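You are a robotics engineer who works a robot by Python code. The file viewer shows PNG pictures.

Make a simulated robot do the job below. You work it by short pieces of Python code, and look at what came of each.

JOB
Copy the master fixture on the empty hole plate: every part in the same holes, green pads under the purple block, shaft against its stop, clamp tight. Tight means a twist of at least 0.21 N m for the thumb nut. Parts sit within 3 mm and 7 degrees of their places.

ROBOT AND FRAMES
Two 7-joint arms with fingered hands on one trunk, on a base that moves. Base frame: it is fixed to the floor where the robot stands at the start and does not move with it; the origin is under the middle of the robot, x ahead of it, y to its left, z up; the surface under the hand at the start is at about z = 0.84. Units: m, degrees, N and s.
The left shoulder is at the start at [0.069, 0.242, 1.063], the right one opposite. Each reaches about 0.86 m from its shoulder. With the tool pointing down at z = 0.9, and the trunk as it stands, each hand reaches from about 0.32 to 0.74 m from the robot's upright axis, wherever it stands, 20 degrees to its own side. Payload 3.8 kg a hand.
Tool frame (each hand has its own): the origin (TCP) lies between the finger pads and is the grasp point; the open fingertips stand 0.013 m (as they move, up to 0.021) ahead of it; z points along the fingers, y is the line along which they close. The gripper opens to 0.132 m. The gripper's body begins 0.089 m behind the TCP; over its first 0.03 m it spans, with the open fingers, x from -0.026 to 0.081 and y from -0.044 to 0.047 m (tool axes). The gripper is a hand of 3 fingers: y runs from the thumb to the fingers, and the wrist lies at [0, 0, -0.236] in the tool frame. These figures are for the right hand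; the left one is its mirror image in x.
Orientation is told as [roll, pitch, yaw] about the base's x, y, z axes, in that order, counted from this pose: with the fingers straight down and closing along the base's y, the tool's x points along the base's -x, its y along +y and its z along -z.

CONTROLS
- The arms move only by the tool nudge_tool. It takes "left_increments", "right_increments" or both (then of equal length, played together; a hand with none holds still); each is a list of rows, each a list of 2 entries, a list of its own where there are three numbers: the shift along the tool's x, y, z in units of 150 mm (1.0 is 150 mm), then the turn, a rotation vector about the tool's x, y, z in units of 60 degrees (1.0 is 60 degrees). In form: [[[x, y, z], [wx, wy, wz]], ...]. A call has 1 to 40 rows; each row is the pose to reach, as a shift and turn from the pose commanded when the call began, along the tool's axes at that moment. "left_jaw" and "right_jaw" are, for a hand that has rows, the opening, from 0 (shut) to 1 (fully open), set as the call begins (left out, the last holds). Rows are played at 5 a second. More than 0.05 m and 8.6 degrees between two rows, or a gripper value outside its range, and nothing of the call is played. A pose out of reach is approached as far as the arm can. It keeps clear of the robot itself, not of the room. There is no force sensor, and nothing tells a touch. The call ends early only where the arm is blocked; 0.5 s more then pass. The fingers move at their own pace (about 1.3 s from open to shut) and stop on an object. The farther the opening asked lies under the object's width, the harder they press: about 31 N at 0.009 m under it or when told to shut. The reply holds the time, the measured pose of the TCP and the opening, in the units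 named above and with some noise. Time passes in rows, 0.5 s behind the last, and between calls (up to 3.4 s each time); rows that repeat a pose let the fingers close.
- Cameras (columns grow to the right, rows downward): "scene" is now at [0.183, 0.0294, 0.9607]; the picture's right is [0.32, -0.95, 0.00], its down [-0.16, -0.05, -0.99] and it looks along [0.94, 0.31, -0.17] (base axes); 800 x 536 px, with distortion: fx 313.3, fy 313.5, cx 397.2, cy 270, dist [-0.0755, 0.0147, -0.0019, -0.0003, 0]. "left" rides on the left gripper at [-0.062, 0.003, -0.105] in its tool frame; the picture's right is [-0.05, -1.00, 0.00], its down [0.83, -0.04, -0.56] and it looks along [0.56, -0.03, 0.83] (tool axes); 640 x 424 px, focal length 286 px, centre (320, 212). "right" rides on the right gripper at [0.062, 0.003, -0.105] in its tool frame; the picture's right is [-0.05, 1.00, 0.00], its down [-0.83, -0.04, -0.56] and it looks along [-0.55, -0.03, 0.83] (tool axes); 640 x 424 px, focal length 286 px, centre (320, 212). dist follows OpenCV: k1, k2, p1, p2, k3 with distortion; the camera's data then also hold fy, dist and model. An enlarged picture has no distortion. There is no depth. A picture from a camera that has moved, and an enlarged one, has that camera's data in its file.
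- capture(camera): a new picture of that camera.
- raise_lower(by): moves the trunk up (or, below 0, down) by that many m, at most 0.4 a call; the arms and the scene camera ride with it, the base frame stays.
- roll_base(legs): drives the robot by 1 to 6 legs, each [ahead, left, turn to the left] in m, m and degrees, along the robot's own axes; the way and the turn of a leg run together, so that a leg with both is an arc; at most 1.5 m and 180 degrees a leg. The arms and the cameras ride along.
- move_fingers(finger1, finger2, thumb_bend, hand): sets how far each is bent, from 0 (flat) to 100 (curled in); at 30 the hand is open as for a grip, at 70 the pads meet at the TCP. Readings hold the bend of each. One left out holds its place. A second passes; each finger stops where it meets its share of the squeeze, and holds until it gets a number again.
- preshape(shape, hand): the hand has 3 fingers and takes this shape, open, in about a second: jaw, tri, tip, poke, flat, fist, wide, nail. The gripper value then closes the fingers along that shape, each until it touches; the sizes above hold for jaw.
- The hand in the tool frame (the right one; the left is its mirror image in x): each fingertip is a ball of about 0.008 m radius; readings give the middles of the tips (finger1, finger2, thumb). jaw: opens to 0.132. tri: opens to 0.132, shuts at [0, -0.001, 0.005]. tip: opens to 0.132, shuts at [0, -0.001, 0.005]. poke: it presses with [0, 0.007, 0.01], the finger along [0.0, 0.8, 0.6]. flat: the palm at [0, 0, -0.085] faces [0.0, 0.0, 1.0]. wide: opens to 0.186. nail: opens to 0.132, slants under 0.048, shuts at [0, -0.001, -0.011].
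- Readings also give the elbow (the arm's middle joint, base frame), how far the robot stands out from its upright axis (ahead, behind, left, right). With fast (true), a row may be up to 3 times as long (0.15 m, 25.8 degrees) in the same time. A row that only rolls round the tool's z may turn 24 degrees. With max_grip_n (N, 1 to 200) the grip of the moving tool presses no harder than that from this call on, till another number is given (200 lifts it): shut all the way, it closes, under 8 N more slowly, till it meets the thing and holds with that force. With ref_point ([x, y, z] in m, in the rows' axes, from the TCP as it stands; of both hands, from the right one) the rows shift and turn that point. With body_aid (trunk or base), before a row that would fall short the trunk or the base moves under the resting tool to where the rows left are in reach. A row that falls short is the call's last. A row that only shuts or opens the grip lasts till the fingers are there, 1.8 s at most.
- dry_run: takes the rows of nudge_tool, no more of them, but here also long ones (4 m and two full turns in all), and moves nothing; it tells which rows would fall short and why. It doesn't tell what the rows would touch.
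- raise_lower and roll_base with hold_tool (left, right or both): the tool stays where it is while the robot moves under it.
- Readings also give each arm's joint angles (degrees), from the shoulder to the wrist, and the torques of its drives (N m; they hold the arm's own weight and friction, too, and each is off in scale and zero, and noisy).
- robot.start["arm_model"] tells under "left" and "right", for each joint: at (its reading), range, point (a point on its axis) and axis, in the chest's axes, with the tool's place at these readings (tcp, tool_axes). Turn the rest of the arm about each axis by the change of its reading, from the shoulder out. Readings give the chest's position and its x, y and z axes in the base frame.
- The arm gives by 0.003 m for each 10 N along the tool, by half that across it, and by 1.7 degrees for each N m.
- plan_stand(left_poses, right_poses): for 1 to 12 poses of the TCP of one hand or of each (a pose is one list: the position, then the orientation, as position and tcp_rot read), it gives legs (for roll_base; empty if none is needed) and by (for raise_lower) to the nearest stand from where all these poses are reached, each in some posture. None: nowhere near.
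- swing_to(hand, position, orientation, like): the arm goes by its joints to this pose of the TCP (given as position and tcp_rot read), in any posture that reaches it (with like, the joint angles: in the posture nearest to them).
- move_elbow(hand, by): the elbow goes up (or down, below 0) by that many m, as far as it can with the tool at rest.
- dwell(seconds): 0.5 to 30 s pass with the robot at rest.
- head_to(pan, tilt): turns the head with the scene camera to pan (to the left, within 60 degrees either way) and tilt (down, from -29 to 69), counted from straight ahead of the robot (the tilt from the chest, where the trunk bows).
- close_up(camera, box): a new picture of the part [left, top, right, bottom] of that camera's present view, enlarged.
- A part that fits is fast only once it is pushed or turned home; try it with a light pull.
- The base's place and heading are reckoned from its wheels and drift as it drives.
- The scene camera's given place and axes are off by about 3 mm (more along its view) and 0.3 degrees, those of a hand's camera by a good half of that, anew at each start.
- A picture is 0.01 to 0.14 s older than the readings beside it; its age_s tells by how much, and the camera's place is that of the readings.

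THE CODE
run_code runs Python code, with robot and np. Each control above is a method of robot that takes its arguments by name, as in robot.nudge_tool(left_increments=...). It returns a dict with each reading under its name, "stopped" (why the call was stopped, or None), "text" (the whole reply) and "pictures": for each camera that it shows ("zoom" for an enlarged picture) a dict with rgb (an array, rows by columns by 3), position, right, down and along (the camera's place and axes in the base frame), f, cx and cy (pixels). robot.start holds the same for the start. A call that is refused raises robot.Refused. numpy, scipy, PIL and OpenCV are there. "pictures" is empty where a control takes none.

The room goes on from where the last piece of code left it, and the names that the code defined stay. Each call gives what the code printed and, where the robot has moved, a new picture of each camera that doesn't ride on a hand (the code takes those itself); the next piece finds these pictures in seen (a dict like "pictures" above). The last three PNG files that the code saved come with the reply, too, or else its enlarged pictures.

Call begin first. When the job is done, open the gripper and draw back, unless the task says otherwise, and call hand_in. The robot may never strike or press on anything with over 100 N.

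Request:
begin()

```text
The code runs in /workdir/runs/start0.
time_s: 0.0
left_position: [0.2578, 0.2702, 1.1659]
left_tcp_rot: [0.0, -0.1, 0.1]
left_opening: 0.1317
left_shape: jaw
left_bend: [30.0, 30.0, 30.0]
left_fingertips: [[-0.0122, 0.0746, 0.0052], [0.0116, 0.0734, 0.0049], [0.0005, -0.075, 0.0039]]
left_joint angles: [29.7, 125.4, 52.1, 113.8, -32.0, 113.3, -28.2]
left_joint torques: [2.39, 7.29, 3.5, -2.64, 0.09, -0.04, 0.02]
left_elbow: [0.119, 0.4931, 1.2604]
right_position: [0.4398, 0.0008, 1.1144]
right_tcp_rot: [0.0, 0.0, -0.1]
right_opening: 0.132
right_shape: jaw
right_bend: [30.0, 30.0, 30.0]
right_fingertips: [[0.0118, 0.0739, 0.0049], [-0.0114, 0.0746, 0.0051], [0.0002, -0.0749, 0.0037]]
right_joint angles: [134.4, 39.2, -56.3, 84.8, 110.6, -115.2, -6.0]
right_joint torques: [15.21, 4.17, 4.06, -3.08, 0.07, 0.05, -0.11]
right_elbow: [0.384, -0.258, 1.2146]
trunk travel left (down, up): [-0.375, 0.107]
robot x, y, heading: [0.0036, 0.0042, 0.1]
stands out: [0.483, 0.28, 0.567, 0.329]
chest position: [0.0406, 0.0005, 1.0747]
chest axes: [[0.8929, 0.0, -0.4503], [0.0, 1.0, 0.0], [0.4503, 0.0, 0.8929]]
head pan, tilt: [18.4, 9.7]
at 0 s; pictures: scene
```

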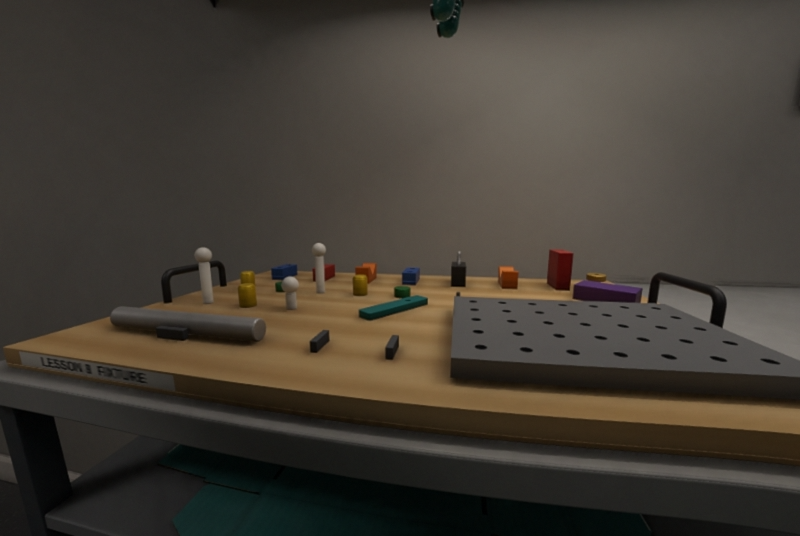

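```python
import json
from PIL import Image
print({k:(v if k!='pictures' else None) for k,v in robot.start.items() if k not in('text',)})
def save(p,name):
    Image.fromarray(p['rgb']).save(name)
r=robot.capture(camera='left'); print(r['pictures'].keys()); p=r['pictures']['left']; print({k:v for k,v in p.items() if k!='rgb'}); save(p,'l.png')
r=robot.capture(camera='right'); p=r['pictures']['right']; print({k:v for k,v in p.items() if k!='rgb'}); save(p,'r.png')
print(r['text'])
```

```text
{'stopped': None, 'time_s': 0.0, 'left_position': [0.2578, 0.2702, 1.1659], 'left_tcp_rot': [0.0, -0.1, 0.1], 'left_opening': 0.1317, 'left_shape': 'jaw', 'left_bend': [30.0, 30.0, 30.0], 'left_fingertips': [[-0.0122, 0.0746, 0.0052], [0.0116, 0.0734, 0.0049], [0.0005, -0.075, 0.0039]], 'left_joint angles': [29.7, 125.4, 52.1, 113.8, -32.0, 113.3, -28.2], 'left_joint torques': [2.39, 7.29, 3.5, -2.64, 0.09, -0.04, 0.02], 'left_elbow': [0.119, 0.4931, 1.2604], 'right_position': [0.4398, 0.0008, 1.1144], 'right_tcp_rot': [0.0, 0.0, -0.1], 'right_opening': 0.132, 'right_shape': 'jaw', 'right_bend': [30.0, 30.0, 30.0], 'right_fingertips': [[0.0118, 0.0739, 0.0049], [-0.0114, 0.0746, 0.0051], [0.0002, -0.0749, 0.0037]], 'right_joint angles': [134.4, 39.2, -56.3, 84.8, 110.6, -115.2, -6.0], 'right_joint torques': [15.21, 4.17, 4.06, -3.08, 0.07, 0.05, -0.11], 'right_elbow': [0.384, -0.258, 1.2146], 'trunk travel left (down, up)': [-0.375, 0.107], 'robot x, y, heading': [0.0036, 0.0042, 0.1], 'stands out': [0.483, 0.28, 0.567, 0.329], 'chest position': [0.0406, 0.0005, 1.0747], 'chest axes': [[0.8929, 0.0, -0.4503], [0.0, 1.0, 0.0], [0.4503, 0.0, 0.8929]], 'head pan, tilt': [18.4, 9.7], 'pictures': None, 'arm_model': {'left': {'at': [29.75, 125.45, 52.1, 113.8, -32.01, 113.28, -28.23], 'range':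 [[-66.0, 170.0], [-23.0, 147.0], [-147.0, 147.0], [2.0, 144.0], [-164.0, 164.0], [-115.0, 115.0], [-172.0, 172.0]], 'point': [[0.02, 0.1739, 0.0], [0.0301, 0.2421, 0.0026], [0.0151, 0.3221, 0.0548], [-0.0152, 0.4933, 0.2017], [0.0025, 0.4326, 0.2787], [0.0451, 0.269, 0.39], [0.07, 0.269, 0.341]], 'axis': [[0.0, -0.9553, -0.2955], [0.8682, -0.1466, 0.474], [0.1555, -0.8268, -0.5405], [0.9746, 0.2178, -0.0529], [-0.2105, 0.8081, -0.5501], [0.7856, 0.4748, 0.3968], [-0.4513, 0.0008, 0.8924]], 'slides': [False, False, False, False, False, False, False], 'tcp': [0.1518, 0.2688, 0.1791], 'tool_axes': [[-0.8924, -0.0019, -0.4513], [-0.0014, 1.0, -0.0016], [0.4513, -0.0008, -0.8924]]}, 'right': {'at': [134.45, 39.21, -56.28, 84.82, 110.56, -115.16, -6.01], 'range': [[-66.0, 170.0], [-23.0, 147.0], [-147.0, 147.0], [2.0, 144.0], [-164.0, 164.0], [-115.0, 115.0], [-172.0, 172.0]], 'point': [[0.02, -0.1739, 0.0], [0.0346, -0.2327, 0.0331], [0.0986, -0.2488, 0.1038], [0.243, -0.2591, 0.2794], [0.2529, -0.1808, 0.3404], [0.2315, 0.0012, 0.4262], [0.2563, 0.0013, 0.377]], 'axis': [[0.0, -0.9553, 0.2955], [0.7003, -0.211, -0.682], [0.6618, -0.1663, 0.731], [-0.731, -0.3592, 0.5801], [-0.1056, 0.8995, 0.4239], [0.8879, -0.1066, 0.4475], [0.4502, 0.0009, -0.8929]], 'slides': [False, False, False, False, False, False, False], 'tcp': [0.3379, 0.0014, 0.2151], 'tool_axes': [[-0.8929, 0.0019, -0.4502], [0.0013, 1.0, 0.0017], [0.4502, 0.0009, -0.8929]]}}}
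dict_keys(['left'])
{'position': array([0.3189, 0.2723, 1.2709]), 'right': array([ 5.560e-02, -9.984e-01,  5.000e-04]), 'down': array([-0.8316, -0.0461,  0.5533]), 'along': array([-0.5525, -0.0311, -0.8329]), 'f': 285.5, 'cx': 320.0, 'cy': 212.0, 'age_s': 0.023}
{'position': array([0.3778, 0.0054, 1.2194]), 'right': array([5.380e-02, 9.985e-01, 7.000e-04]), 'down': array([ 0.8309, -0.0451,  0.5546]), 'along': array([ 0.5539, -0.0292, -0.8321]), 'f': 285.5, 'cx': 320.0, 'cy': 212.0, 'age_s': 0.04}
taken
at 0 s; pictures: l.png, r.png
```

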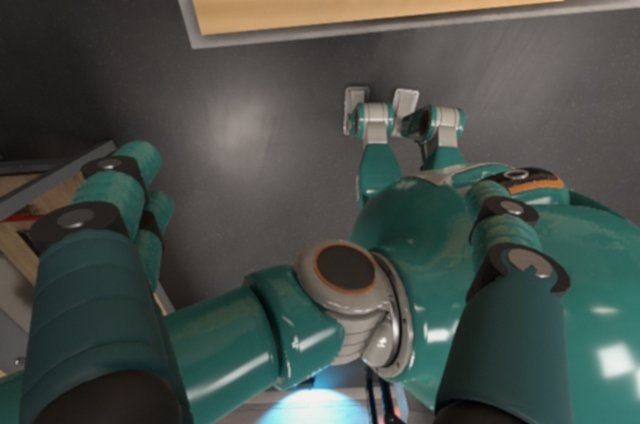

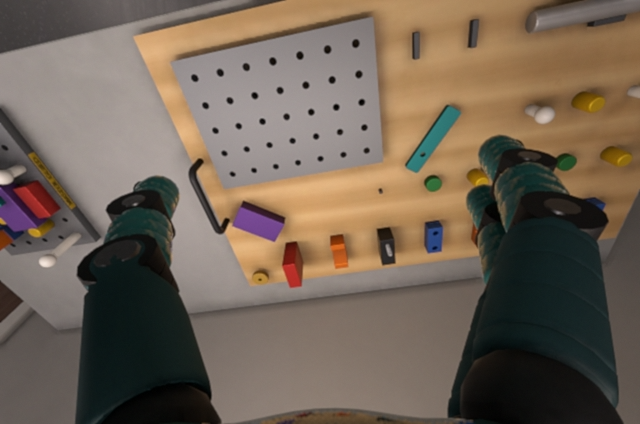

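```python
from scipy.spatial.transform import Rotation as Rot
import cv2
def short(r):
    ks=['stopped','time_s','left_position','left_tcp_rot','left_opening','right_position','right_tcp_rot','right_opening','robot x, y, heading','trunk travel left (down, up)','chest position','head pan, tilt']
    print({k:r.get(k) for k in ks})
r=robot.raise_lower(by=0.1); short(r); print(r['chest axes'])
r=robot.head_to(pan=-40,tilt=25); short(r)
p=r['pictures']['scene'];print({k:v for k,v in p.items() if k!='rgb'})
```

```text
{'stopped': None, 'time_s': 1.8, 'left_position': [0.2596, 0.2693, 1.2648], 'left_tcp_rot': [0.1, 0.5, 0.2], 'left_opening': 0.1317, 'right_position': [0.4418, 0.0011, 1.2116], 'right_tcp_rot': [0.0, 0.2, -0.1], 'right_opening': 0.132, 'robot x, y, heading': [0.0037, 0.0042, 0.1], 'trunk travel left (down, up)': [-0.475, 0.007], 'chest position': [-0.0102, 0.0004, 1.1792], 'head pan, tilt': [18.4, 9.7]}
[[0.9877, -0.0001, -0.1562], [0.0001, 1.0, 0.0], [0.1562, 0.0, 0.9877]]
{'stopped': None, 'time_s': 3.5, 'left_position': [0.2582, 0.2687, 1.2661], 'left_tcp_rot': [0.1, 0.0, 0.1], 'left_opening': 0.1317, 'right_position': [0.4397, 0.0003, 1.2146], 'right_tcp_rot': [0.1, -0.1, -0.1], 'right_opening': 0.132, 'robot x, y, heading': [0.0036, 0.0042, 0.1], 'trunk travel left (down, up)': [-0.475, 0.007], 'chest position': [-0.0122, 0.0011, 1.1788], 'head pan, tilt': [-40.0, 25.0]}
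Traceback (most recent call last):
  File "code2", line 9, in <module>
    p=r['pictures']['scene'];print({k:v for k,v in p.items() if k!='rgb'})
      ~~~~~~~~~~~~~^^^^^^^^^
KeyError: 'scene'
at 3 s; pictures: scene
```

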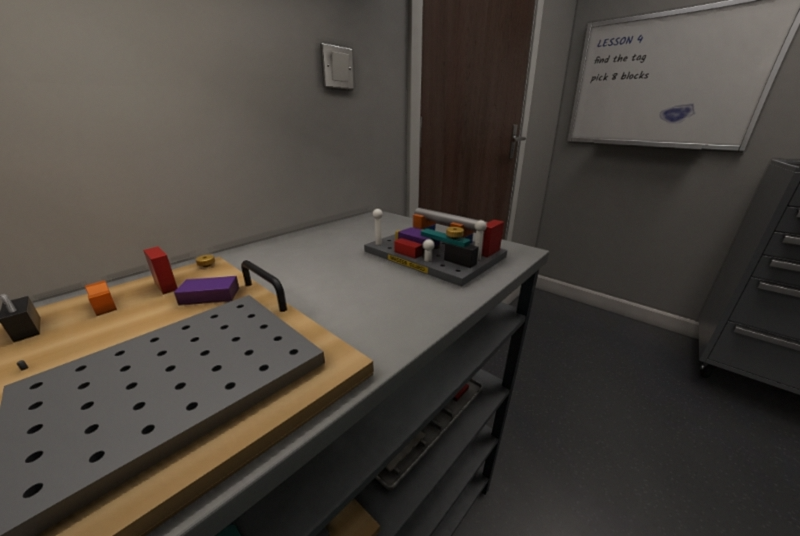

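```python
p=seen['scene'];print({k:v for k,v in p.items() if k!='rgb'})
r=robot.close_up(camera='scene',box=[355,180,520,290]); p=r['pictures']['zoom']; print({k:v for k,v in p.items() if k!='rgb'}, p['rgb'].shape)
```

```text
{'position': array([ 0.1787, -0.0593,  1.0671]), 'right': array([-0.6434, -0.7655,  0.    ]), 'down': array([-0.324 ,  0.2724, -0.906 ]), 'along': array([ 0.6935, -0.583 , -0.4233]), 'f': 313.3, 'cx': 397.2, 'cy': 270.0, 'fy': 313.5, 'dist': array([-0.0755,  0.0147, -0.0019, -0.0003,  0.    ]), 'model': 'radial', 'age_s': 0.048}
{'position': array([ 0.1787, -0.0593,  1.0671]), 'right': array([-0.6434, -0.7655,  0.    ]), 'down': array([-0.324 ,  0.2724, -0.906 ]), 'along': array([ 0.6935, -0.583 , -0.4233]), 'f': 1498.0, 'cx': 202.8, 'cy': 438.4, 'age_s': 0.048} (538, 800, 3)
at 3 s; pictures: 007_zoom.png
```

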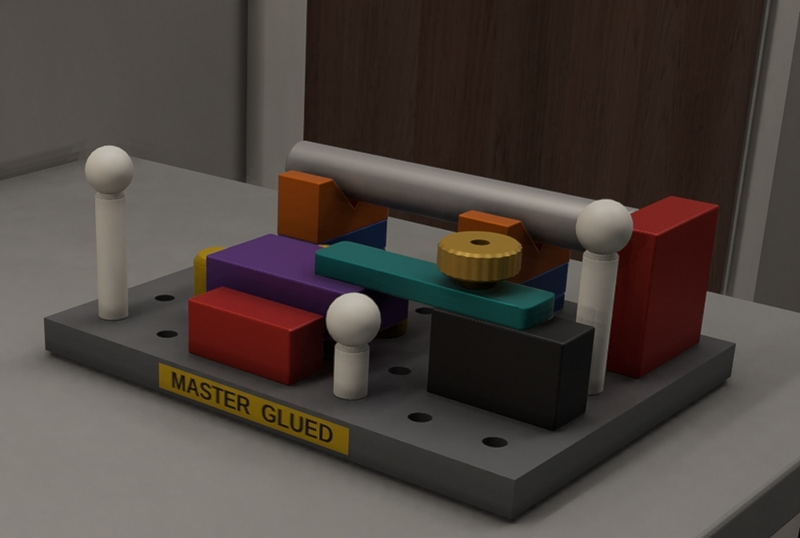

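```python
lib = r'''
import numpy as np, cv2, pickle
from PIL import Image, ImageDraw
from scipy.spatial.transform import Rotation as Rot, Slerp
np.set_printoptions(precision=4,suppress=True,linewidth=160)
R0=np.diag([-1.,1,-1])
def RPY(r=0,p=0,y=0): return Rot.from_euler('xyz',[r,p,y],degrees=True).as_matrix()@R0
def toRPY(R): return Rot.from_matrix(R@R0.T).as_euler('xyz',degrees=True)
def camR(p):
    M=np.array([p['right'],p['down'],p['along']],float)
    u,s,vt=np.linalg.svd(M); return u@vt
def camK(p): return np.array([[p['f'],0,p['cx']],[0,p.get('fy',p['f']),p['cy']],[0,0,1.]])
def ray(p,u,v):
    if 'dist' in p:
        x,y=cv2.undistortPointsIter(np.array([[[u,v]]],float),camK(p),np.array(p['dist'],float),None,None,(3,50,1e-9))[0,0]
    else: x,y=(u-p['cx'])/p['f'],(v-p['cy'])/p['f']
    d=camR(p).T@np.array([x,y,1.]); return d/np.linalg.norm(d)
def bp(p,u,v,z):
    d=ray(p,u,v); o=np.array(p['position']); return o+d*(z-o[2])/d[2]
def proj(p,X):
    X=np.atleast_2d(np.array(X,float)); c=(X-p['position'])@camR(p).T
    if 'dist' in p:
        return cv2.projectPoints(c,np.zeros(3),np.zeros(3),camK(p),np.array(p['dist'],float))[0][:,0]
    return c[:,:2]/c[:,2:]*p['f']+[p['cx'],p['cy']]
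def tri(obs):
    A=np.zeros((3,3));b=np.zeros(3)
    for p,u,v in obs:
        d=ray(p,u,v);M=np.eye(3)-np.outer(d,d);A+=M;b+=M@p['position']
    X=np.linalg.solve(A,b)
    return X,[float(np.round(np.linalg.norm(np.cross(ray(p,u,v),X-p['position']))*1000,2)) for p,u,v in obs]
def save(p,name): Image.fromarray(p['rgb'] if isinstance(p,dict) else p).save(name)
'''
open('lib.py','w').write(lib); exec(lib)
P={}
P['s0']=seen['scene']; P['z0']=p
for uv in [(47,350),(515,518),(733,365)]:
    print(bp(p,*uv,0.82))
print(bp(P['s0'],373,375,0.82),bp(P['s0'],548,253,0.82))
print(robot.dry_run.__doc__)
```

```text
[ 0.6996 -0.4064  0.82  ]
[ 0.4629 -0.4409  0.82  ]
[ 0.4928 -0.6249  0.82  ]
[ 0.3933 -0.2052  0.82  ] [ 0.4405 -0.7026  0.82  ]
None
at 3 s; pictures: none, as the robot has not moved
```

```python
lib2 = r'''
LAST={}
def note(r):
    if 'right_position' in r: LAST.update(r)
    return r
def pose(h,r=None):
    r=r or LAST
    return np.array(r[h+'_position']),RPY(*r[h+'_tcp_rot'])
CMD={}
def mkrows(h,way,step=0.03,astep=7.0,start=None):
    p0,R_0=start or CMD.get(h) or pose(h)
    rows=[];pa,Ra=p0,R_0
    for w in way:
        pb=np.array(w[0],float);Rb=w[1] if w[1] is not None else Ra
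        st=w[2] if len(w)>2 else step
        rv=Rot.from_matrix(Ra.T@Rb).as_rotvec()
        n=int(max(1,np.ceil(np.linalg.norm(pb-pa)/st-1e-6),np.ceil(np.degrees(np.linalg.norm(rv))/astep-1e-6)))
        for i in range(1,n+1):
            t=i/n;p=pa+(pb-pa)*t;R=Ra@Rot.from_rotvec(rv*t).as_matrix()
            rows.append((p,R))
        pa,Ra=pb,Rb
    return rows,(p0,R_0)
def rel(rows,st):
    p0,R_0=st
    return [[list(map(float,R_0.T@(p-p0)/0.15)),list(map(float,np.degrees(Rot.from_matrix(R_0.T@R).as_rotvec())/60))] for p,R in rows]
def dry(h,way,start=None):
    rows,st=mkrows(h,way,step=0.1,astep=25)
    r=robot.dry_run(**{h+'_increments':rel(rows,st)}); print(r['text']); return r
def go(h,way,jaw=None,step=0.03,astep=7.0,quiet=False,**kw):
    rows,st=mkrows(h,way,step,astep)
    while rows:
        # keep the relative turn under 170 degrees
        n=0
        for p,R in rows[:40]:
            if np.degrees(Rot.from_matrix(st[1].T@R).magnitude())>170: break
            n+=1
        ch,rows=rows[:n],rows[n:]
        a={h+'_increments':rel(ch,st)}; a.update(kw)
        if jaw is not None: a[h+'_jaw']=float(jaw)
        r=note(robot.nudge_tool(**a)); st=ch[-1]; CMD[h]=st
        p,R=pose(h); e=p-st[0]; ea=np.degrees(Rot.from_matrix(R@st[1].T).as_rotvec())
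        if r['stopped'] or 'short' in r['text']:
            print('STOP',r['stopped'],r['text'][:600]); CMD.pop(h,None); return r
    if not quiet: print(h,'at',p,np.round(toRPY(R),1),'err mm',np.round(e*1000,1),np.round(ea,1),'open',r[h+'_opening'],'t',r['time_s'])
    return r
def cap(cam,name=None,show=True):
    r=robot.capture(camera=cam); p=r['pictures'][cam]
    if name:
        P[name]=p
        if show: save(p,name+'.png')
    return p
def zoom(cam,box,name=None,show=True):
    r=robot.close_up(camera=cam,box=[int(round(b)) for b in box]); p=r['pictures']['zoom']
    if name:
        P[name]=p
        if show: save(p,name+'.png')
    return p
'''
open('lib2.py','w').write(lib2); exec(lib2)
r=note(robot.dwell(seconds=0.5)); print(r['text'])
dry('right',[([0.52,-0.5,1.08],RPY(0,0,0))])
dry('right',[([0.62,-0.5,1.05],RPY(0,25,0))])
dry('right',[([0.55,-0.45,1.05],RPY(0,0,-40))])
```

```text
time_s: 4.0
left_position: [0.2582, 0.2687, 1.2662]
left_tcp_rot: [0.1, 0.0, 0.1]
left_opening: 0.1317
left_shape: jaw
left_bend: [30.0, 30.0, 30.0]
left_fingertips: [[-0.0122, 0.0746, 0.0052], [0.0116, 0.0734, 0.0049], [0.0005, -0.075, 0.0039]]
left_joint angles: [13.8, 136.9, 34.0, 109.0, -32.3, 100.6, -47.6]
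left_joint torques: [3.44, 5.81, 4.12, -2.85, 0.03, 0.0, 0.02]
left_elbow: [0.034, 0.4527, 1.4217]
right_position: [0.4396, 0.0003, 1.2147]
right_tcp_rot: [0.1, -0.1, -0.1]
right_opening: 0.132
right_shape: jaw
right_bend: [30.0, 30.0, 30.0]
right_fingertips: [[0.0118, 0.0739, 0.0049], [-0.0114, 0.0746, 0.0051], [0.0002, -0.0749, 0.0037]]
right_joint angles: [115.5, 31.8, -55.5, 72.9, 103.8, -115.1, -17.4]
right_joint torques: [16.34, 5.52, 4.05, -2.5, 0.06, 0.09, -0.11]
right_elbow: [0.3311, -0.2453, 1.318]
trunk travel left (down, up): [-0.475, 0.007]
robot x, y, heading: [0.0036, 0.0042, 0.1]
stands out: [0.485, 0.28, 0.53, 0.318]
chest position: [-0.0122, 0.0011, 1.1788]
chest axes: [[0.988, 0.0, -0.1545], [0.0, 1.0, 0.0], [0.1545, 0.0, 0.988]]
head pan, tilt: [-40.1, 25.0]
every row is in reach
right fingertips at the last pose, as now bent (base frame): [[0.508, -0.425, 1.075], [0.532, -0.425, 1.075], [0.52, -0.574, 1.076]]
right hand would fall short: row 5, 6 (row 5: joint 6 at its end (1 is at the shoulder); short by 0.085 m and 4.0 degrees; no clear posture reaches the last pose from here; it does with the base 0.2 m ahead and 0.0 to the left; with body_aid the robot looks for a place from which the rows are in reach)
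right fingertips at the last pose, as now bent (base frame): [[0.607, -0.425, 1.05], [0.628, -0.425, 1.04], [0.618, -0.574, 1.046]]
every row is in reach
right fingertips at the last pose, as now bent (base frame): [[0.588, -0.385, 1.045], [0.606, -0.4, 1.045], [0.501, -0.506, 1.046]]
at 4 s; pictures: scene
```

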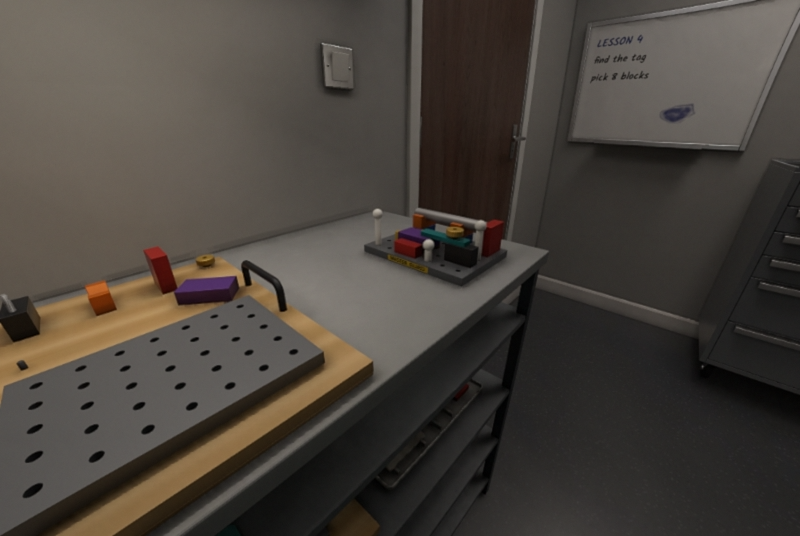

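```python
go('right',[([0.50,-0.25,1.15],RPY(0,0,0)),([0.52,-0.51,1.05],RPY(0,0,0))])
p=cap('right','m1')
```

```text
right at [ 0.5203 -0.5111  1.0475] [ 0.1  0.1 -0. ] err mm [ 0.3 -1.1 -2.5] [ 0.1  0.1 -0. ] open 0.132 t 8.2
at 8 s; pictures: scene, m1.png
```

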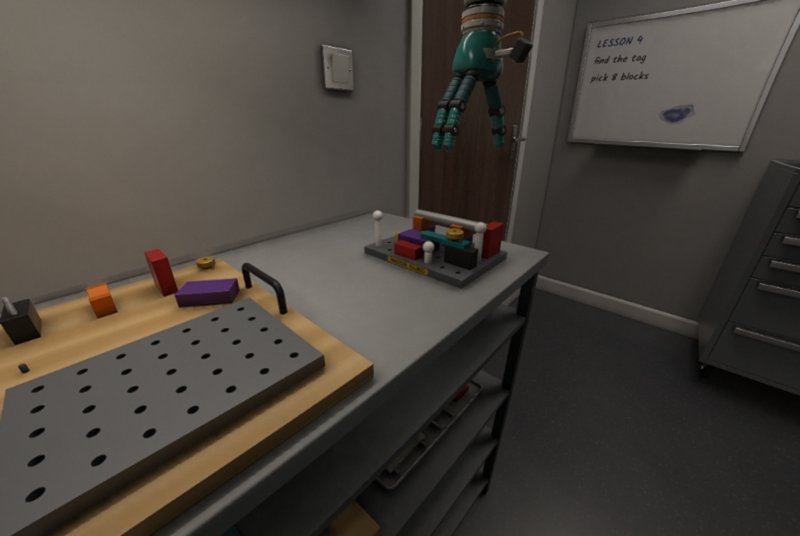

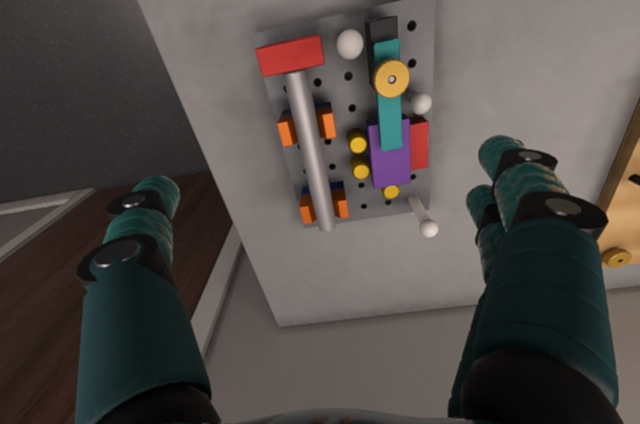

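```python
zoom('right',[200,0,500,250],'m1z')
for b in ([0.56,-0.51,1.05],[0.58,-0.51,1.05]):
  for pit in (15,25):
    dry('right',[(b,RPY(0,pit,0))])
```

```text
right hand would fall short: row 1 (row 1: the arm is stretched; short by 0.017 m and 6.0 degrees; no clear posture reaches the last pose from here; it does with the base 0.1 m ahead and 0.0 to the left; it does with the tool turned by [0.0, -30.0, 0.0] degrees about the base axes; with body_aid the robot looks for a place from which the rows are in reach)
right fingertips at the last pose, as now bent (base frame): [[0.547, -0.435, 1.048], [0.57, -0.435, 1.042], [0.559, -0.584, 1.046]]
right hand would fall short: row 1 (row 1: the arm is stretched; short by 0.022 m and 14.0 degrees; no clear posture reaches the last pose from here; it does with the base 0.2 m ahead and 0.0 to the left; it does with the tool turned by [-19.0, -21.0, 9.0] degrees about the base axes; with body_aid the robot looks for a place from which the rows are in reach)
right fingertips at the last pose, as now bent (base frame): [[0.547, -0.435, 1.05], [0.568, -0.435, 1.04], [0.558, -0.584, 1.046]]
right hand would fall short: row 1 (row 1: the arm is stretched; short by 0.029 m and 7.0 degrees; no clear posture reaches the last pose from here; it does with the base 0.1 m ahead and 0.0 to the left and the trunk moved by -0.15; it does with the tool turned by [0.0, -30.0, 0.0] degrees about the base axes; with body_aid the robot looks for a place from which the rows are in reach)
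right fingertips at the last pose, as now bent (base frame): [[0.567, -0.435, 1.048], [0.59, -0.435, 1.042], [0.579, -0.584, 1.046]]
right hand would fall short: row 1 (row 1: the arm is stretched; short by 0.037 m and 15.0 degrees; no clear posture reaches the last pose from here; it does with the base 0.2 m ahead and 0.0 to the left; with body_aid the robot looks for a place from which the rows are in reach)
right fingertips at the last pose, as now bent (base frame): [[0.567, -0.435, 1.05], [0.588, -0.435, 1.04], [0.578, -0.584, 1.046]]
at 8 s; pictures: scene, m1z.png
```

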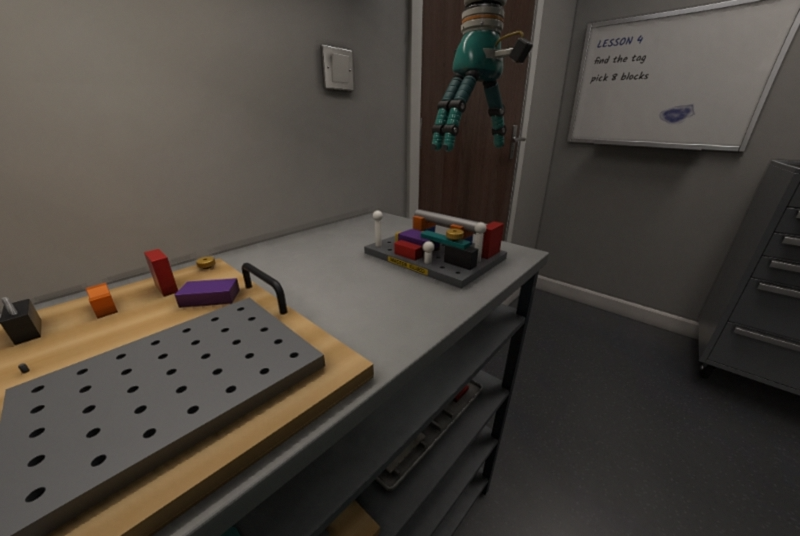

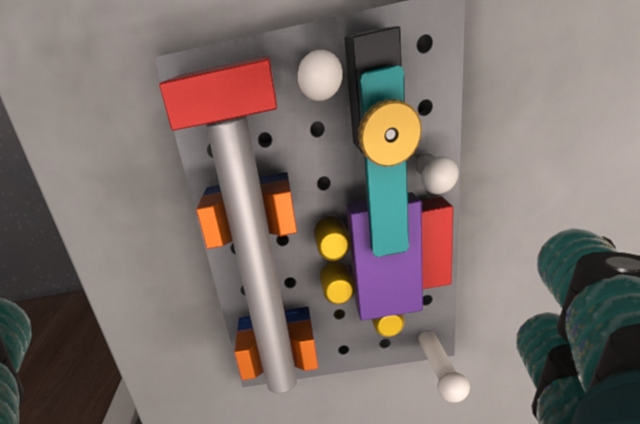

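```python
print(LAST['right_joint angles'])
def viewpose(target,dist,yaw,tilt,h='right'):
    # camera looks at target from distance dist; tilt = angle of the view from vertical; yaw = heading of the view
    camp=np.array([0.062,0.003,-0.105]) if h=='right' else np.array([-0.062,0.003,-0.105])
    al=np.array([-0.55,-0.03,0.83]) if h=='right' else np.array([0.56,-0.03,0.83])
    al=al/np.linalg.norm(al)
    if h=='right': R=RPY(0,33.6-tilt,yaw)
    else: R=RPY(0,tilt-33.6,yaw+180)
    c=np.array(target)-R@al*dist
    return c-R@camp,R
Mc=[0.59,-0.52,0.86]
for yaw,tilt,d in [(-90,30,0.3),(-90,55,0.3),(90,35,0.3),(-45,20,0.3),(0,55,0.3),(180,30,0.3),(-135,40,0.3)]:
    w=viewpose(Mc,d,yaw,tilt); print(yaw,tilt,w[0]); dry('right',[w])
```

```text
[92.0, 77.7, -78.3, 58.5, 101.2, -94.2, -88.8]
-90 30 [ 0.596  -0.4257  1.0112]
every row is in reach
right fingertips at the last pose, as now bent (base frame): [[0.67, -0.412, 1.006], [0.67, -0.436, 1.005], [0.521, -0.424, 1.007]]
-90 55 [ 0.596  -0.3706  0.9572]
every row is in reach
right fingertips at the last pose, as now bent (base frame): [[0.669, -0.36, 0.947], [0.669, -0.383, 0.956], [0.52, -0.371, 0.953]]
90 35 [ 0.584  -0.6271  1.0024]
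right hand would fall short: row 3, 4 (row 3: the arm is stretched; short by 0.034 m and 21.0 degrees; no clear posture reaches the last pose from here; it does with the base 0.071 m ahead and -0.071 to the left and the trunk moved by -0.15; it does with the tool turned by [-21.0, -21.0, 0.0] degrees about the base axes; with body_aid the robot looks for a place from which the rows are in reach)
right fingertips at the last pose, as now bent (base frame): [[0.51, -0.638, 0.997], [0.51, -0.614, 0.998], [0.659, -0.626, 0.998]]
-45 20 [ 0.5471 -0.4686  1.0253]
every row is in reach
right fingertips at the last pose, as now bent (base frame): [[0.59, -0.406, 1.023], [0.606, -0.423, 1.017], [0.493, -0.52, 1.021]]
0 55 [ 0.4406 -0.514   0.9572]
every row is in reach
right fingertips at the last pose, as now bent (base frame): [[0.431, -0.439, 0.948], [0.453, -0.439, 0.957], [0.442, -0.588, 0.953]]
180 30 [ 0.6843 -0.526   1.0112]
right hand would fall short: row 4, 5, 6, 7, 8 (row 4: joint 7 at its end (1 is at the shoulder); short by 0.019 m and 19.0 degrees; no clear posture reaches the last pose from here; it does with the base 0.2 m ahead and 0.0 to the left; with body_aid the robot looks for a place from which the rows are in reach)
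right fingertips at the last pose, as now bent (base frame): [[0.696, -0.599, 1.006], [0.672, -0.599, 1.005], [0.684, -0.45, 1.007]]
-135 40 [ 0.6785 -0.44    0.9925]
right hand would fall short: row 4, 5, 6 (row 4: the arm is stretched; short by 0.02 m and 15.0 degrees; no clear posture reaches the last pose from here; it does with the base 0.1 m ahead and 0.0 to the left and the trunk moved by -0.15; it does with the tool turned by [0.0, -30.0, 2.0] degrees about the base axes; with body_aid the robot looks for a place from which the rows are in reach)
right fingertips at the last pose, as now bent (base frame): [[0.738, -0.483, 0.985], [0.722, -0.5, 0.988], [0.625, -0.386, 0.988]]
at 8 s; pictures: scene
```

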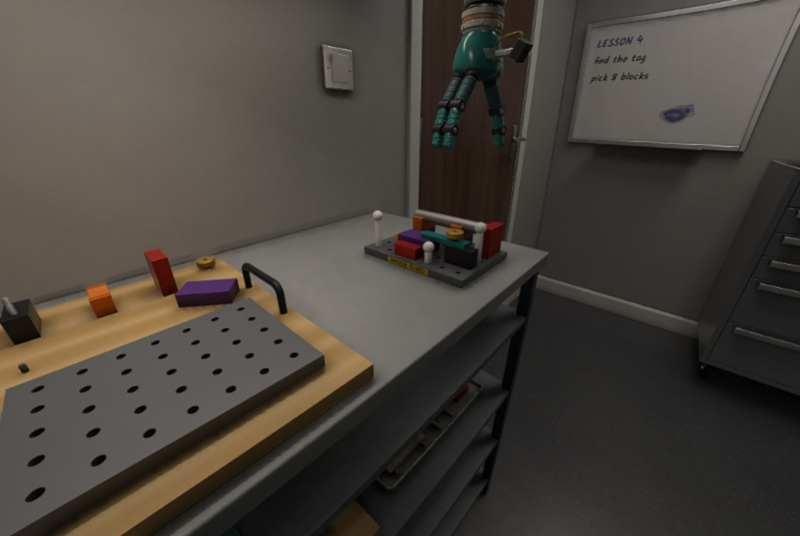

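```python
w=viewpose(Mc,0.3,-90,28); go('right',[w]); cap('right','m2',False); zoom('right',[140,80,500,320],'m2z')
w=viewpose(Mc,0.3,-90,55); go('right',[w]); cap('right','m3',False); zoom('right',[140,80,500,320],'m3z')
```

```text
right at [ 0.5958 -0.4296  1.0147] [ -0.3   5.4 -90.2] err mm [-0.2  1.4  0.3] [-0.2  0.3 -0.2] open 0.132 t 11.1
right at [ 0.5966 -0.3711  0.9571] [  0.2 -21.6 -90.3] err mm [ 0.6 -0.5 -0.1] [-0.2 -0.2 -0.2] open 0.132 t 12.4
at 12 s; pictures: scene, m2z.png, m3z.png
```

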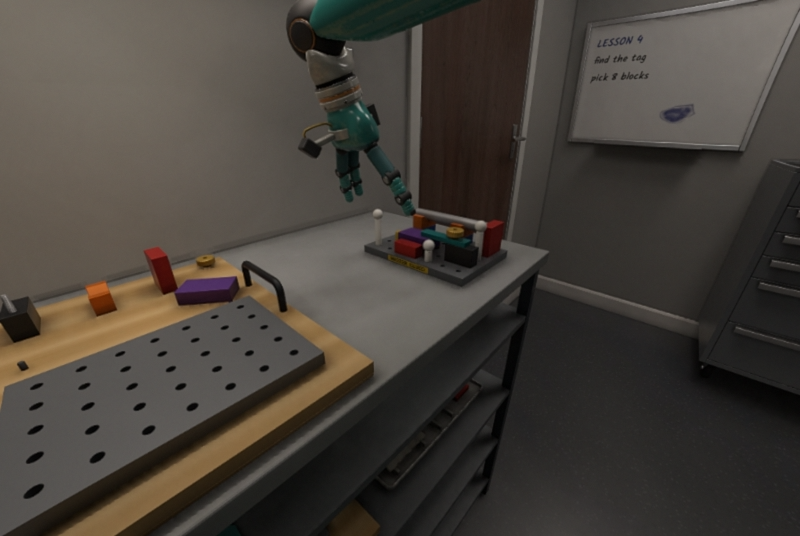

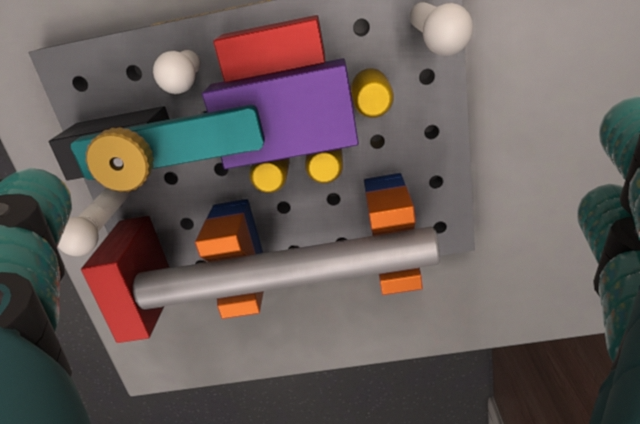

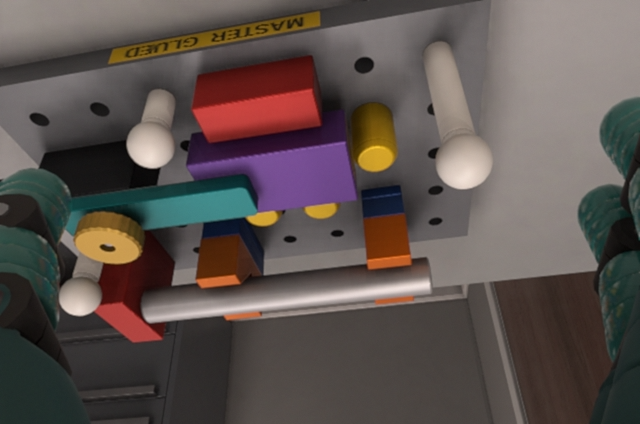

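```python
lib3=r'''
def flip(p):
    q=dict(p);H,W=p['rgb'].shape[:2]
    q['rgb']=np.ascontiguousarray(p['rgb'][::-1,::-1]);q['right']=-np.array(p['right']);q['down']=-np.array(p['down'])
    q['cx']=W-1-p['cx'];q['cy']=H-1-p['cy'];return q
def up(p,s=2,gam=1.0):
    q=dict(p);im=cv2.resize(p['rgb'],None,fx=s,fy=s,interpolation=cv2.INTER_CUBIC)
    if gam!=1: im=(255*(im/255.)**gam).astype(np.uint8)
    q['rgb']=im;q['f']=p['f']*s;q['cx']=(p['cx']+.5)*s-.5;q['cy']=(p['cy']+.5)*s-.5
    if 'fy' in p:q['fy']=p['fy']*s
    return q
def box_for(p,pts,m=10,asp=1.5):
    uv=proj(p,pts);a=uv.min(0)-m;b=uv.max(0)+m;c=(a+b)/2;w=max(b[0]-a[0],(b[1]-a[1])*asp);h=w/asp
    H,W=p['rgb'].shape[:2];w=min(w,W);h=min(h,H)
    l=np.clip(c[0]-w/2,0,W-w);t=np.clip(c[1]-h/2,0,H-h)
    return [l,t,l+w,t+h]
def zat(cam,X,rad,name,show=True,fl=None):
    p=cap(cam);X=np.array(X,float);uv=proj(p,X)[0];d=(X-p['position'])@np.array(p['along'])
    r=rad*p['f']/d;H,W=p['rgb'].shape[:2];h=min(2*r,H);w=min(h*W/H,W)
    l=np.clip(uv[0]-w/2,0,W-w);t=np.clip(uv[1]-h/2,0,H-h)
    q=zoom(cam,[l,t,l+w,t+h])
    if fl is None: fl=cam!='scene'
    if fl:q=flip(q)
    P[name]=q
    if show: save(q,name+'.png')
    return q
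'''
open('lib3.py','w').write(lib3); exec(lib3)
w=viewpose([0.6,-0.5,0.85],0.3,-45,25); go('right',[([0.57,-0.42,1.03],w[1]),w]); zat('right',[0.59,-0.52,0.85],0.13,'m4z')
w=viewpose(Mc,0.3,0,55); go('right',[([0.48,-0.5,1.03],w[1]),w]); zat('right',[0.59,-0.52,0.86],0.11,'m5z')
```

```text
right at [ 0.5456 -0.4382  1.0085] [ -0.    8.7 -45.1] err mm [-1.5  0.4 -0.3] [ 0.1  0.1 -0.1] open 0.132 t 14.8
right at [ 0.438  -0.5138  0.9573] [  0.2 -21.2   0.1] err mm [-2.6  0.2  0.1] [0.2 0.2 0.2] open 0.132 t 17.3
at 17 s; pictures: scene, m4z.png, m5z.png
```

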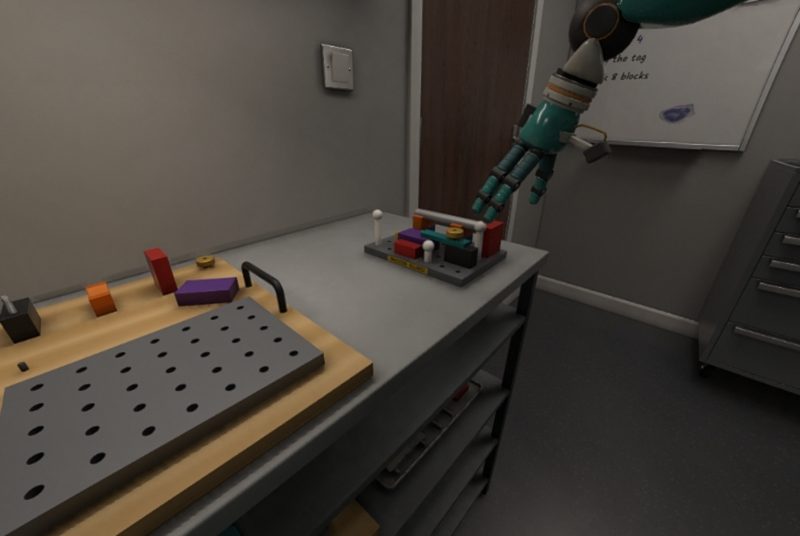

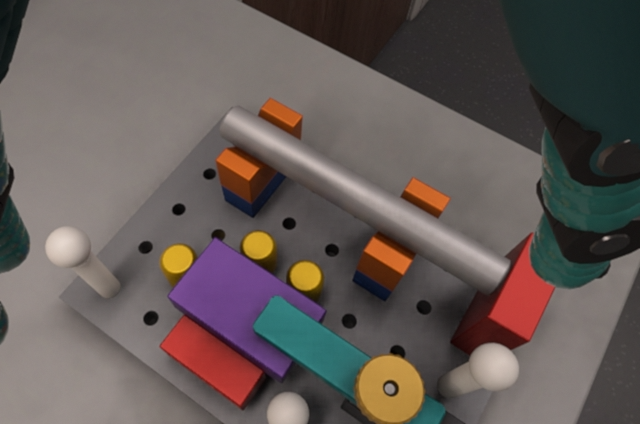

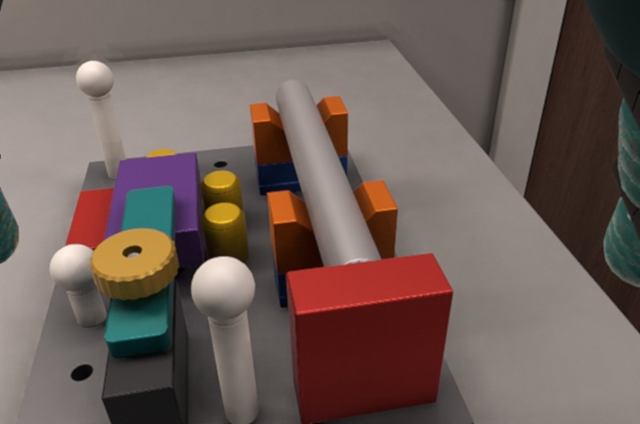

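```python
q=P['m5z']; X=bp(q,300,170,0.86); print(X)
zat('right',X,0.04,'m5zz')
go('right',[([0.46,-0.45,1.08],RPY(0,0,0)),([0.50,-0.05,1.05],RPY(0,15,0))])
p=cap('right'); P['b1']=up(flip(p),2); save(P['b1'],'b1.png')
```

```text
[ 0.6321 -0.5107  0.86  ]
right at [ 0.5003 -0.0478  1.0485] [-0.3 15.  -0.1] err mm [ 0.3  2.2 -1.5] [-0.3  0.  -0. ] open 0.132 t 21.6
at 22 s; pictures: scene, m5zz.png, b1.png
```

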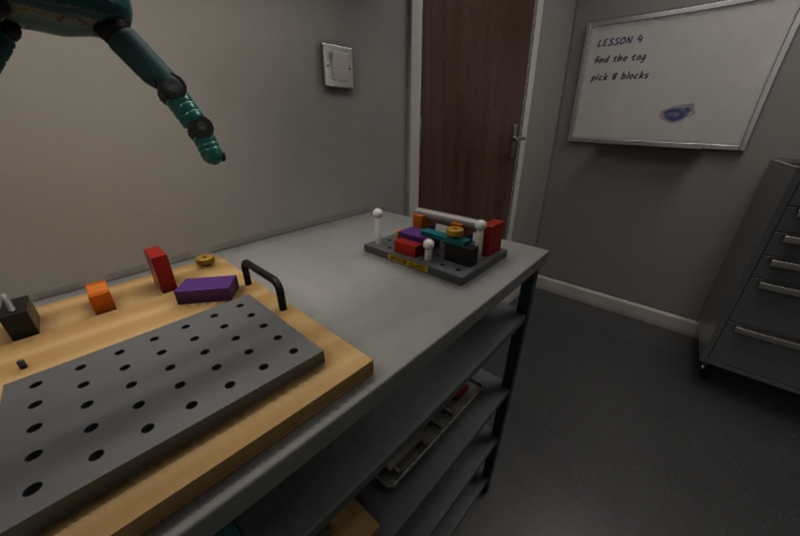

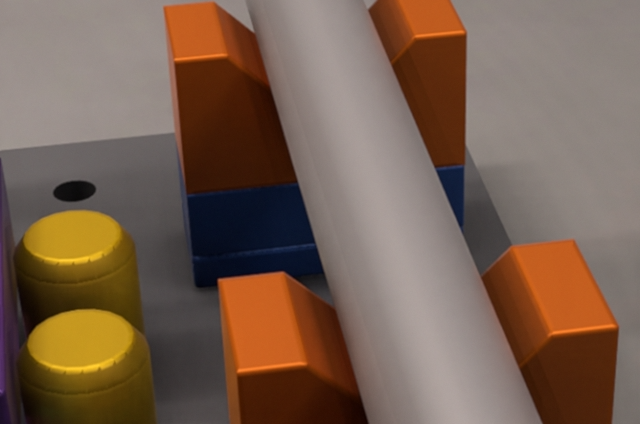

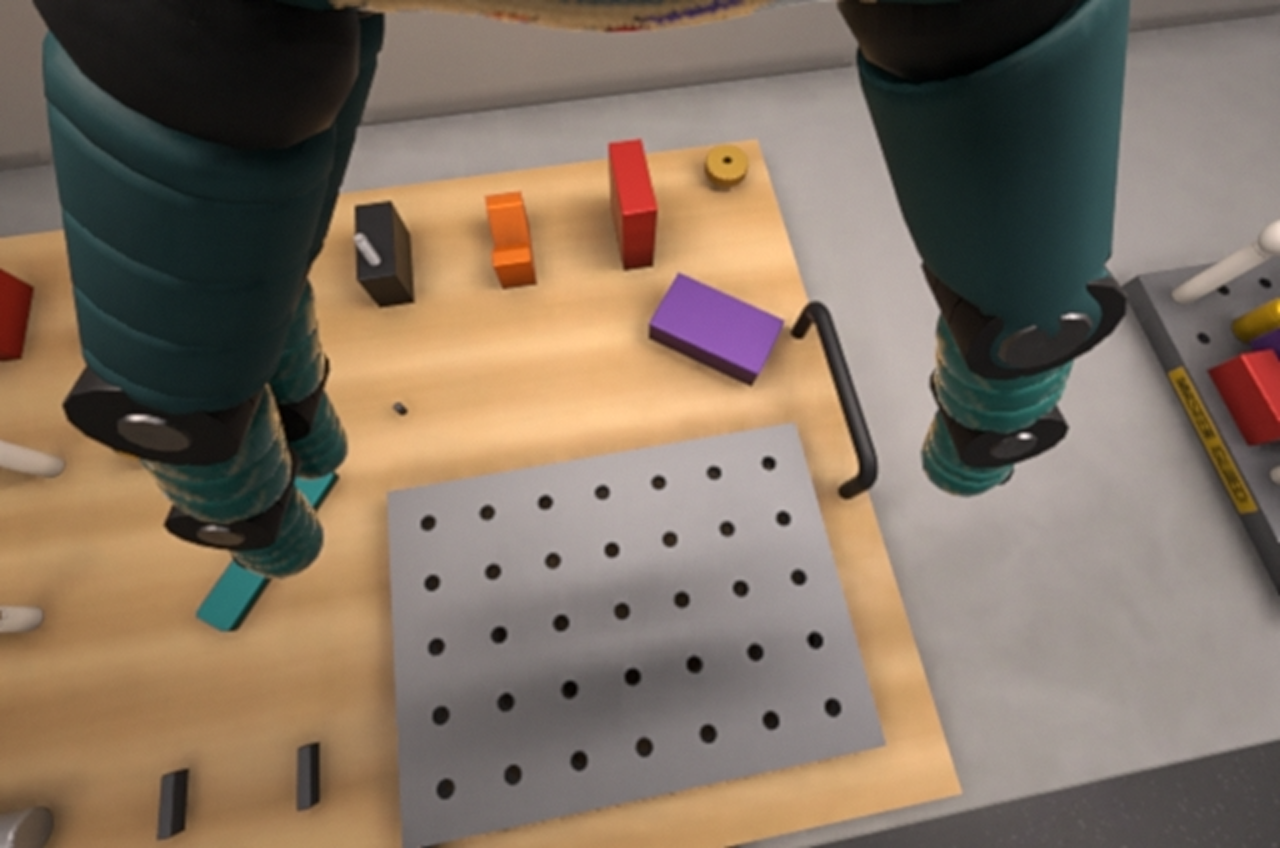

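```python
zat('right',[0.47,-0.07,0.86],0.11,'pl1',show=False)
go('right',[([0.50,0.08,1.05],RPY(0,12,0))])
p=cap('right'); P['b2']=up(flip(p),2); save(P['b2'],'b2.png')
print(LAST['right_joint angles'])
r=note(robot.head_to(pan=15,tilt=28))
dry('right',[([0.48,0.22,1.05],RPY(0,0,20))])
```

```text
right at [0.4994 0.0814 1.0486] [ 0.  12.3  0.1] err mm [-0.6  1.4 -1.4] [-0.   0.3  0.1] open 0.132 t 23.0
[112.8, 7.8, -77.6, 32.3, 110.2, -102.8, -40.8]
right hand would fall short: row 1, 2 (row 1: the arm is stretched; short by 0.01 m and 1.0 degrees; no clear posture reaches the last pose from here; it does with the base 0.071 m ahead and 0.071 to the left; it does with the tool turned by [27.0, -13.0, 0.0] degrees about the base axes; with body_aid the robot looks for a place from which the rows are in reach)
right fingertips at the last pose, as now bent (base frame): [[0.443, 0.287, 1.044], [0.466, 0.295, 1.044], [0.505, 0.151, 1.045]]
at 25 s; pictures: scene, b2.png
```

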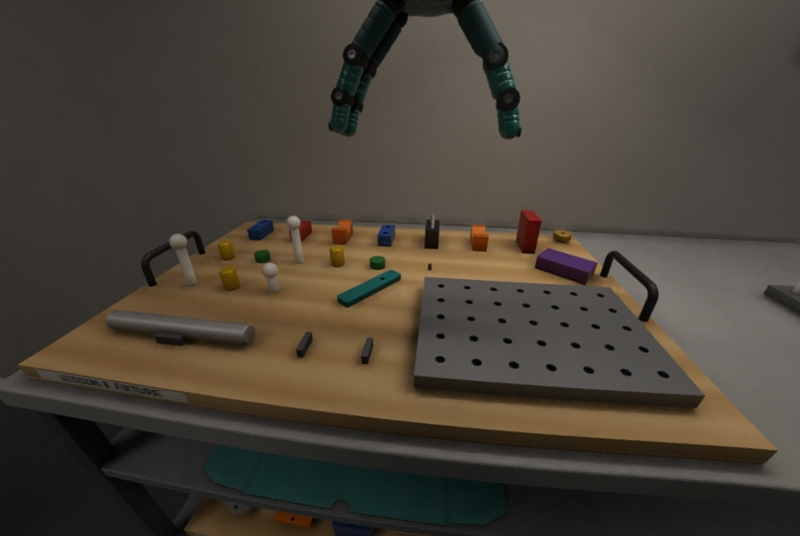

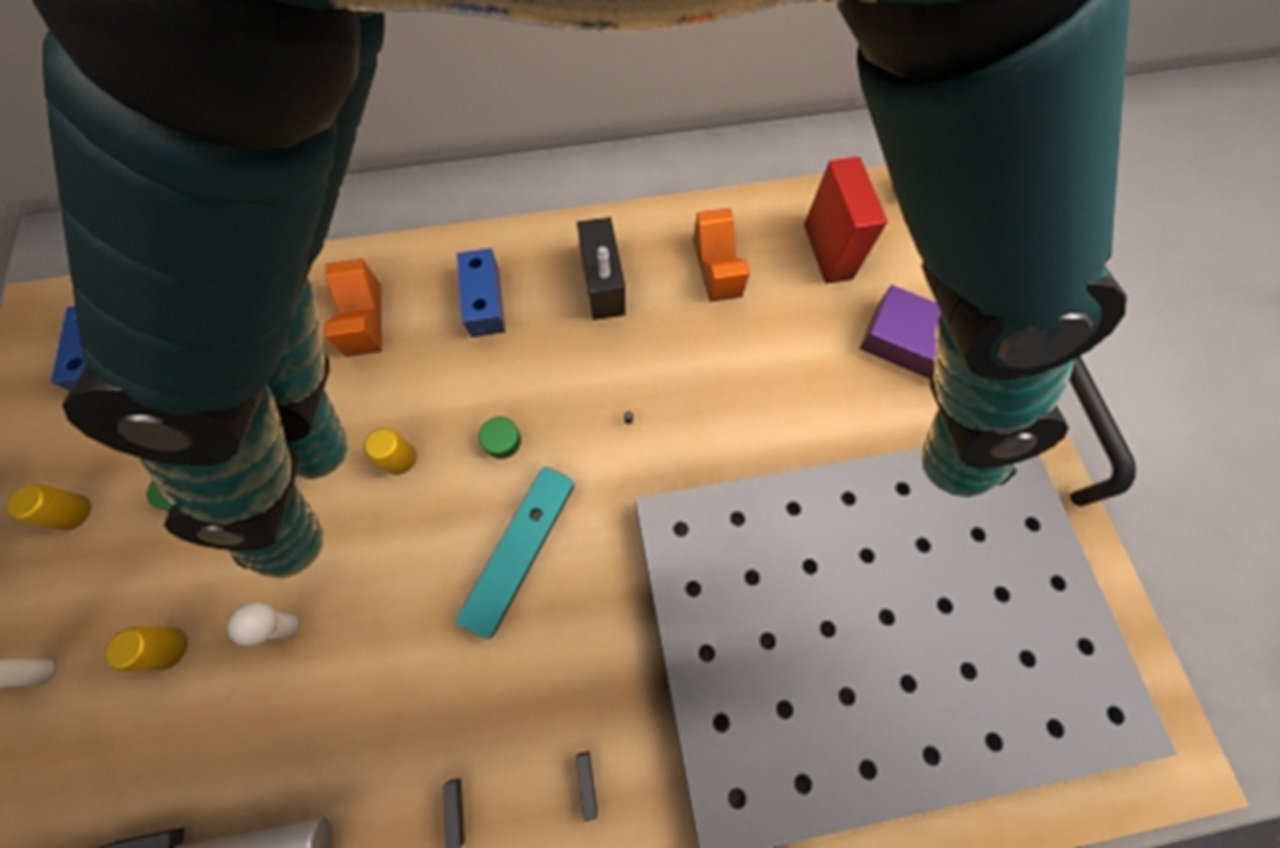

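```python
P['s1']=cap('scene')
zoom('scene',[160,195,350,320],'s1a');zoom('scene',[320,195,500,315],'s1b');zoom('scene',[490,195,640,295],'s1c')
```

```text
at 25 s; pictures: s1a.png, s1b.png, s1c.png
```

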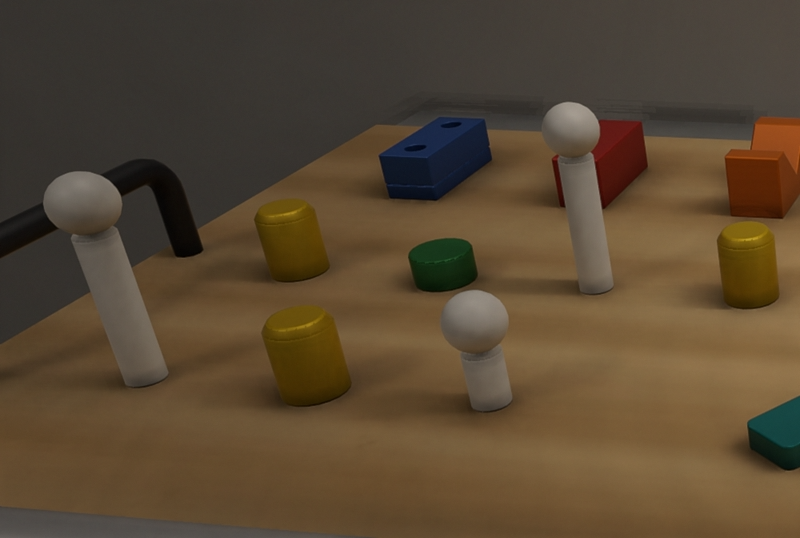

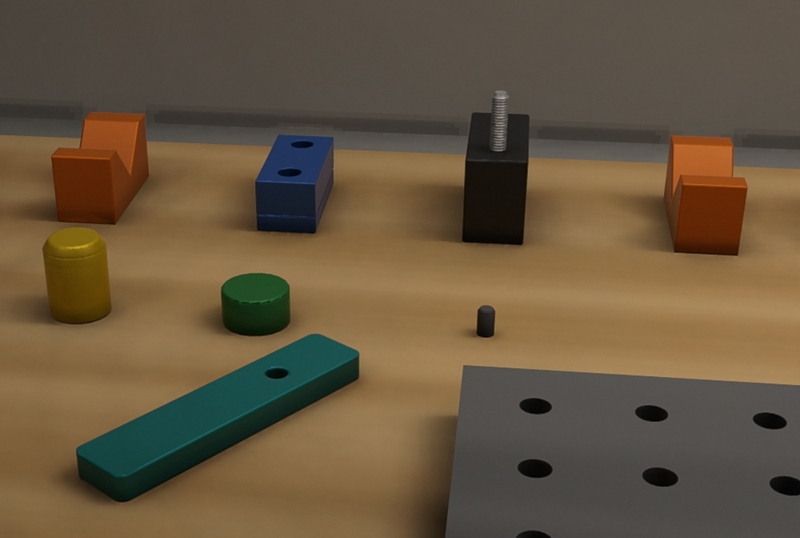

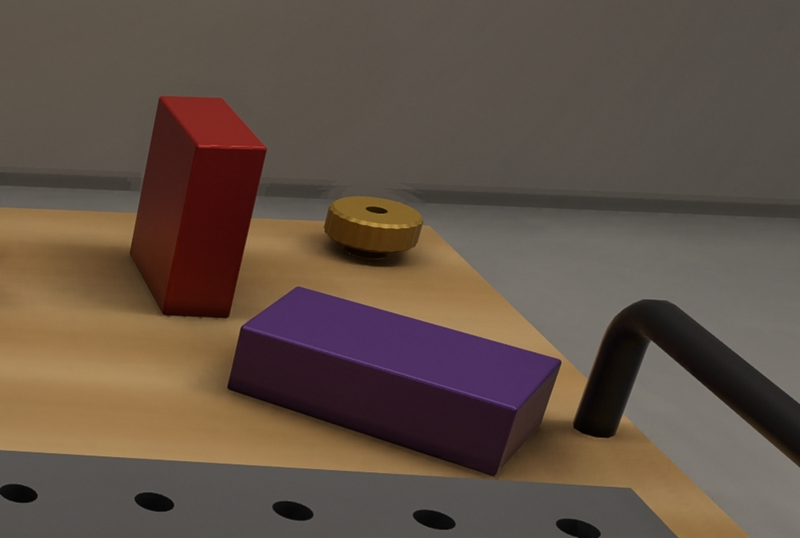

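```python
from scipy.optimize import least_squares
from scipy import ndimage as ndi
a=tri([(P['b1'],428,523),(P['b2'],681,529)]);b=tri([(P['b1'],833,707),(P['b2'],1116,715)]);c=tri([(P['b1'],446,789),(P['b2'],737,798)])
print(a,b,c, np.linalg.norm(a[0]-c[0])/4,np.linalg.norm(b[0]-c[0])/6)
print(tri([(P['b1'],428,523),(P['b2'],681,529),(P['s1'],441,285)]))
print(tri([(P['b1'],446,789),(P['b2'],737,798),(P['s1'],439.5,359)]))
```

```text
(array([0.5157, 0.0568, 0.8786]), [0.65, 0.65]) (array([ 0.4221, -0.1344,  0.8783]), [0.71, 0.71]) (array([0.3987, 0.0414, 0.8775]), [0.86, 0.86]) 0.029506607421460072 0.029550084357338077
(array([0.5165, 0.0567, 0.8731]), [1.9, 0.98, 1.54])
(array([0.3971, 0.041 , 0.8709]), [2.23, 1.25, 1.57])
at 25 s; pictures: none, as the robot has not moved
```

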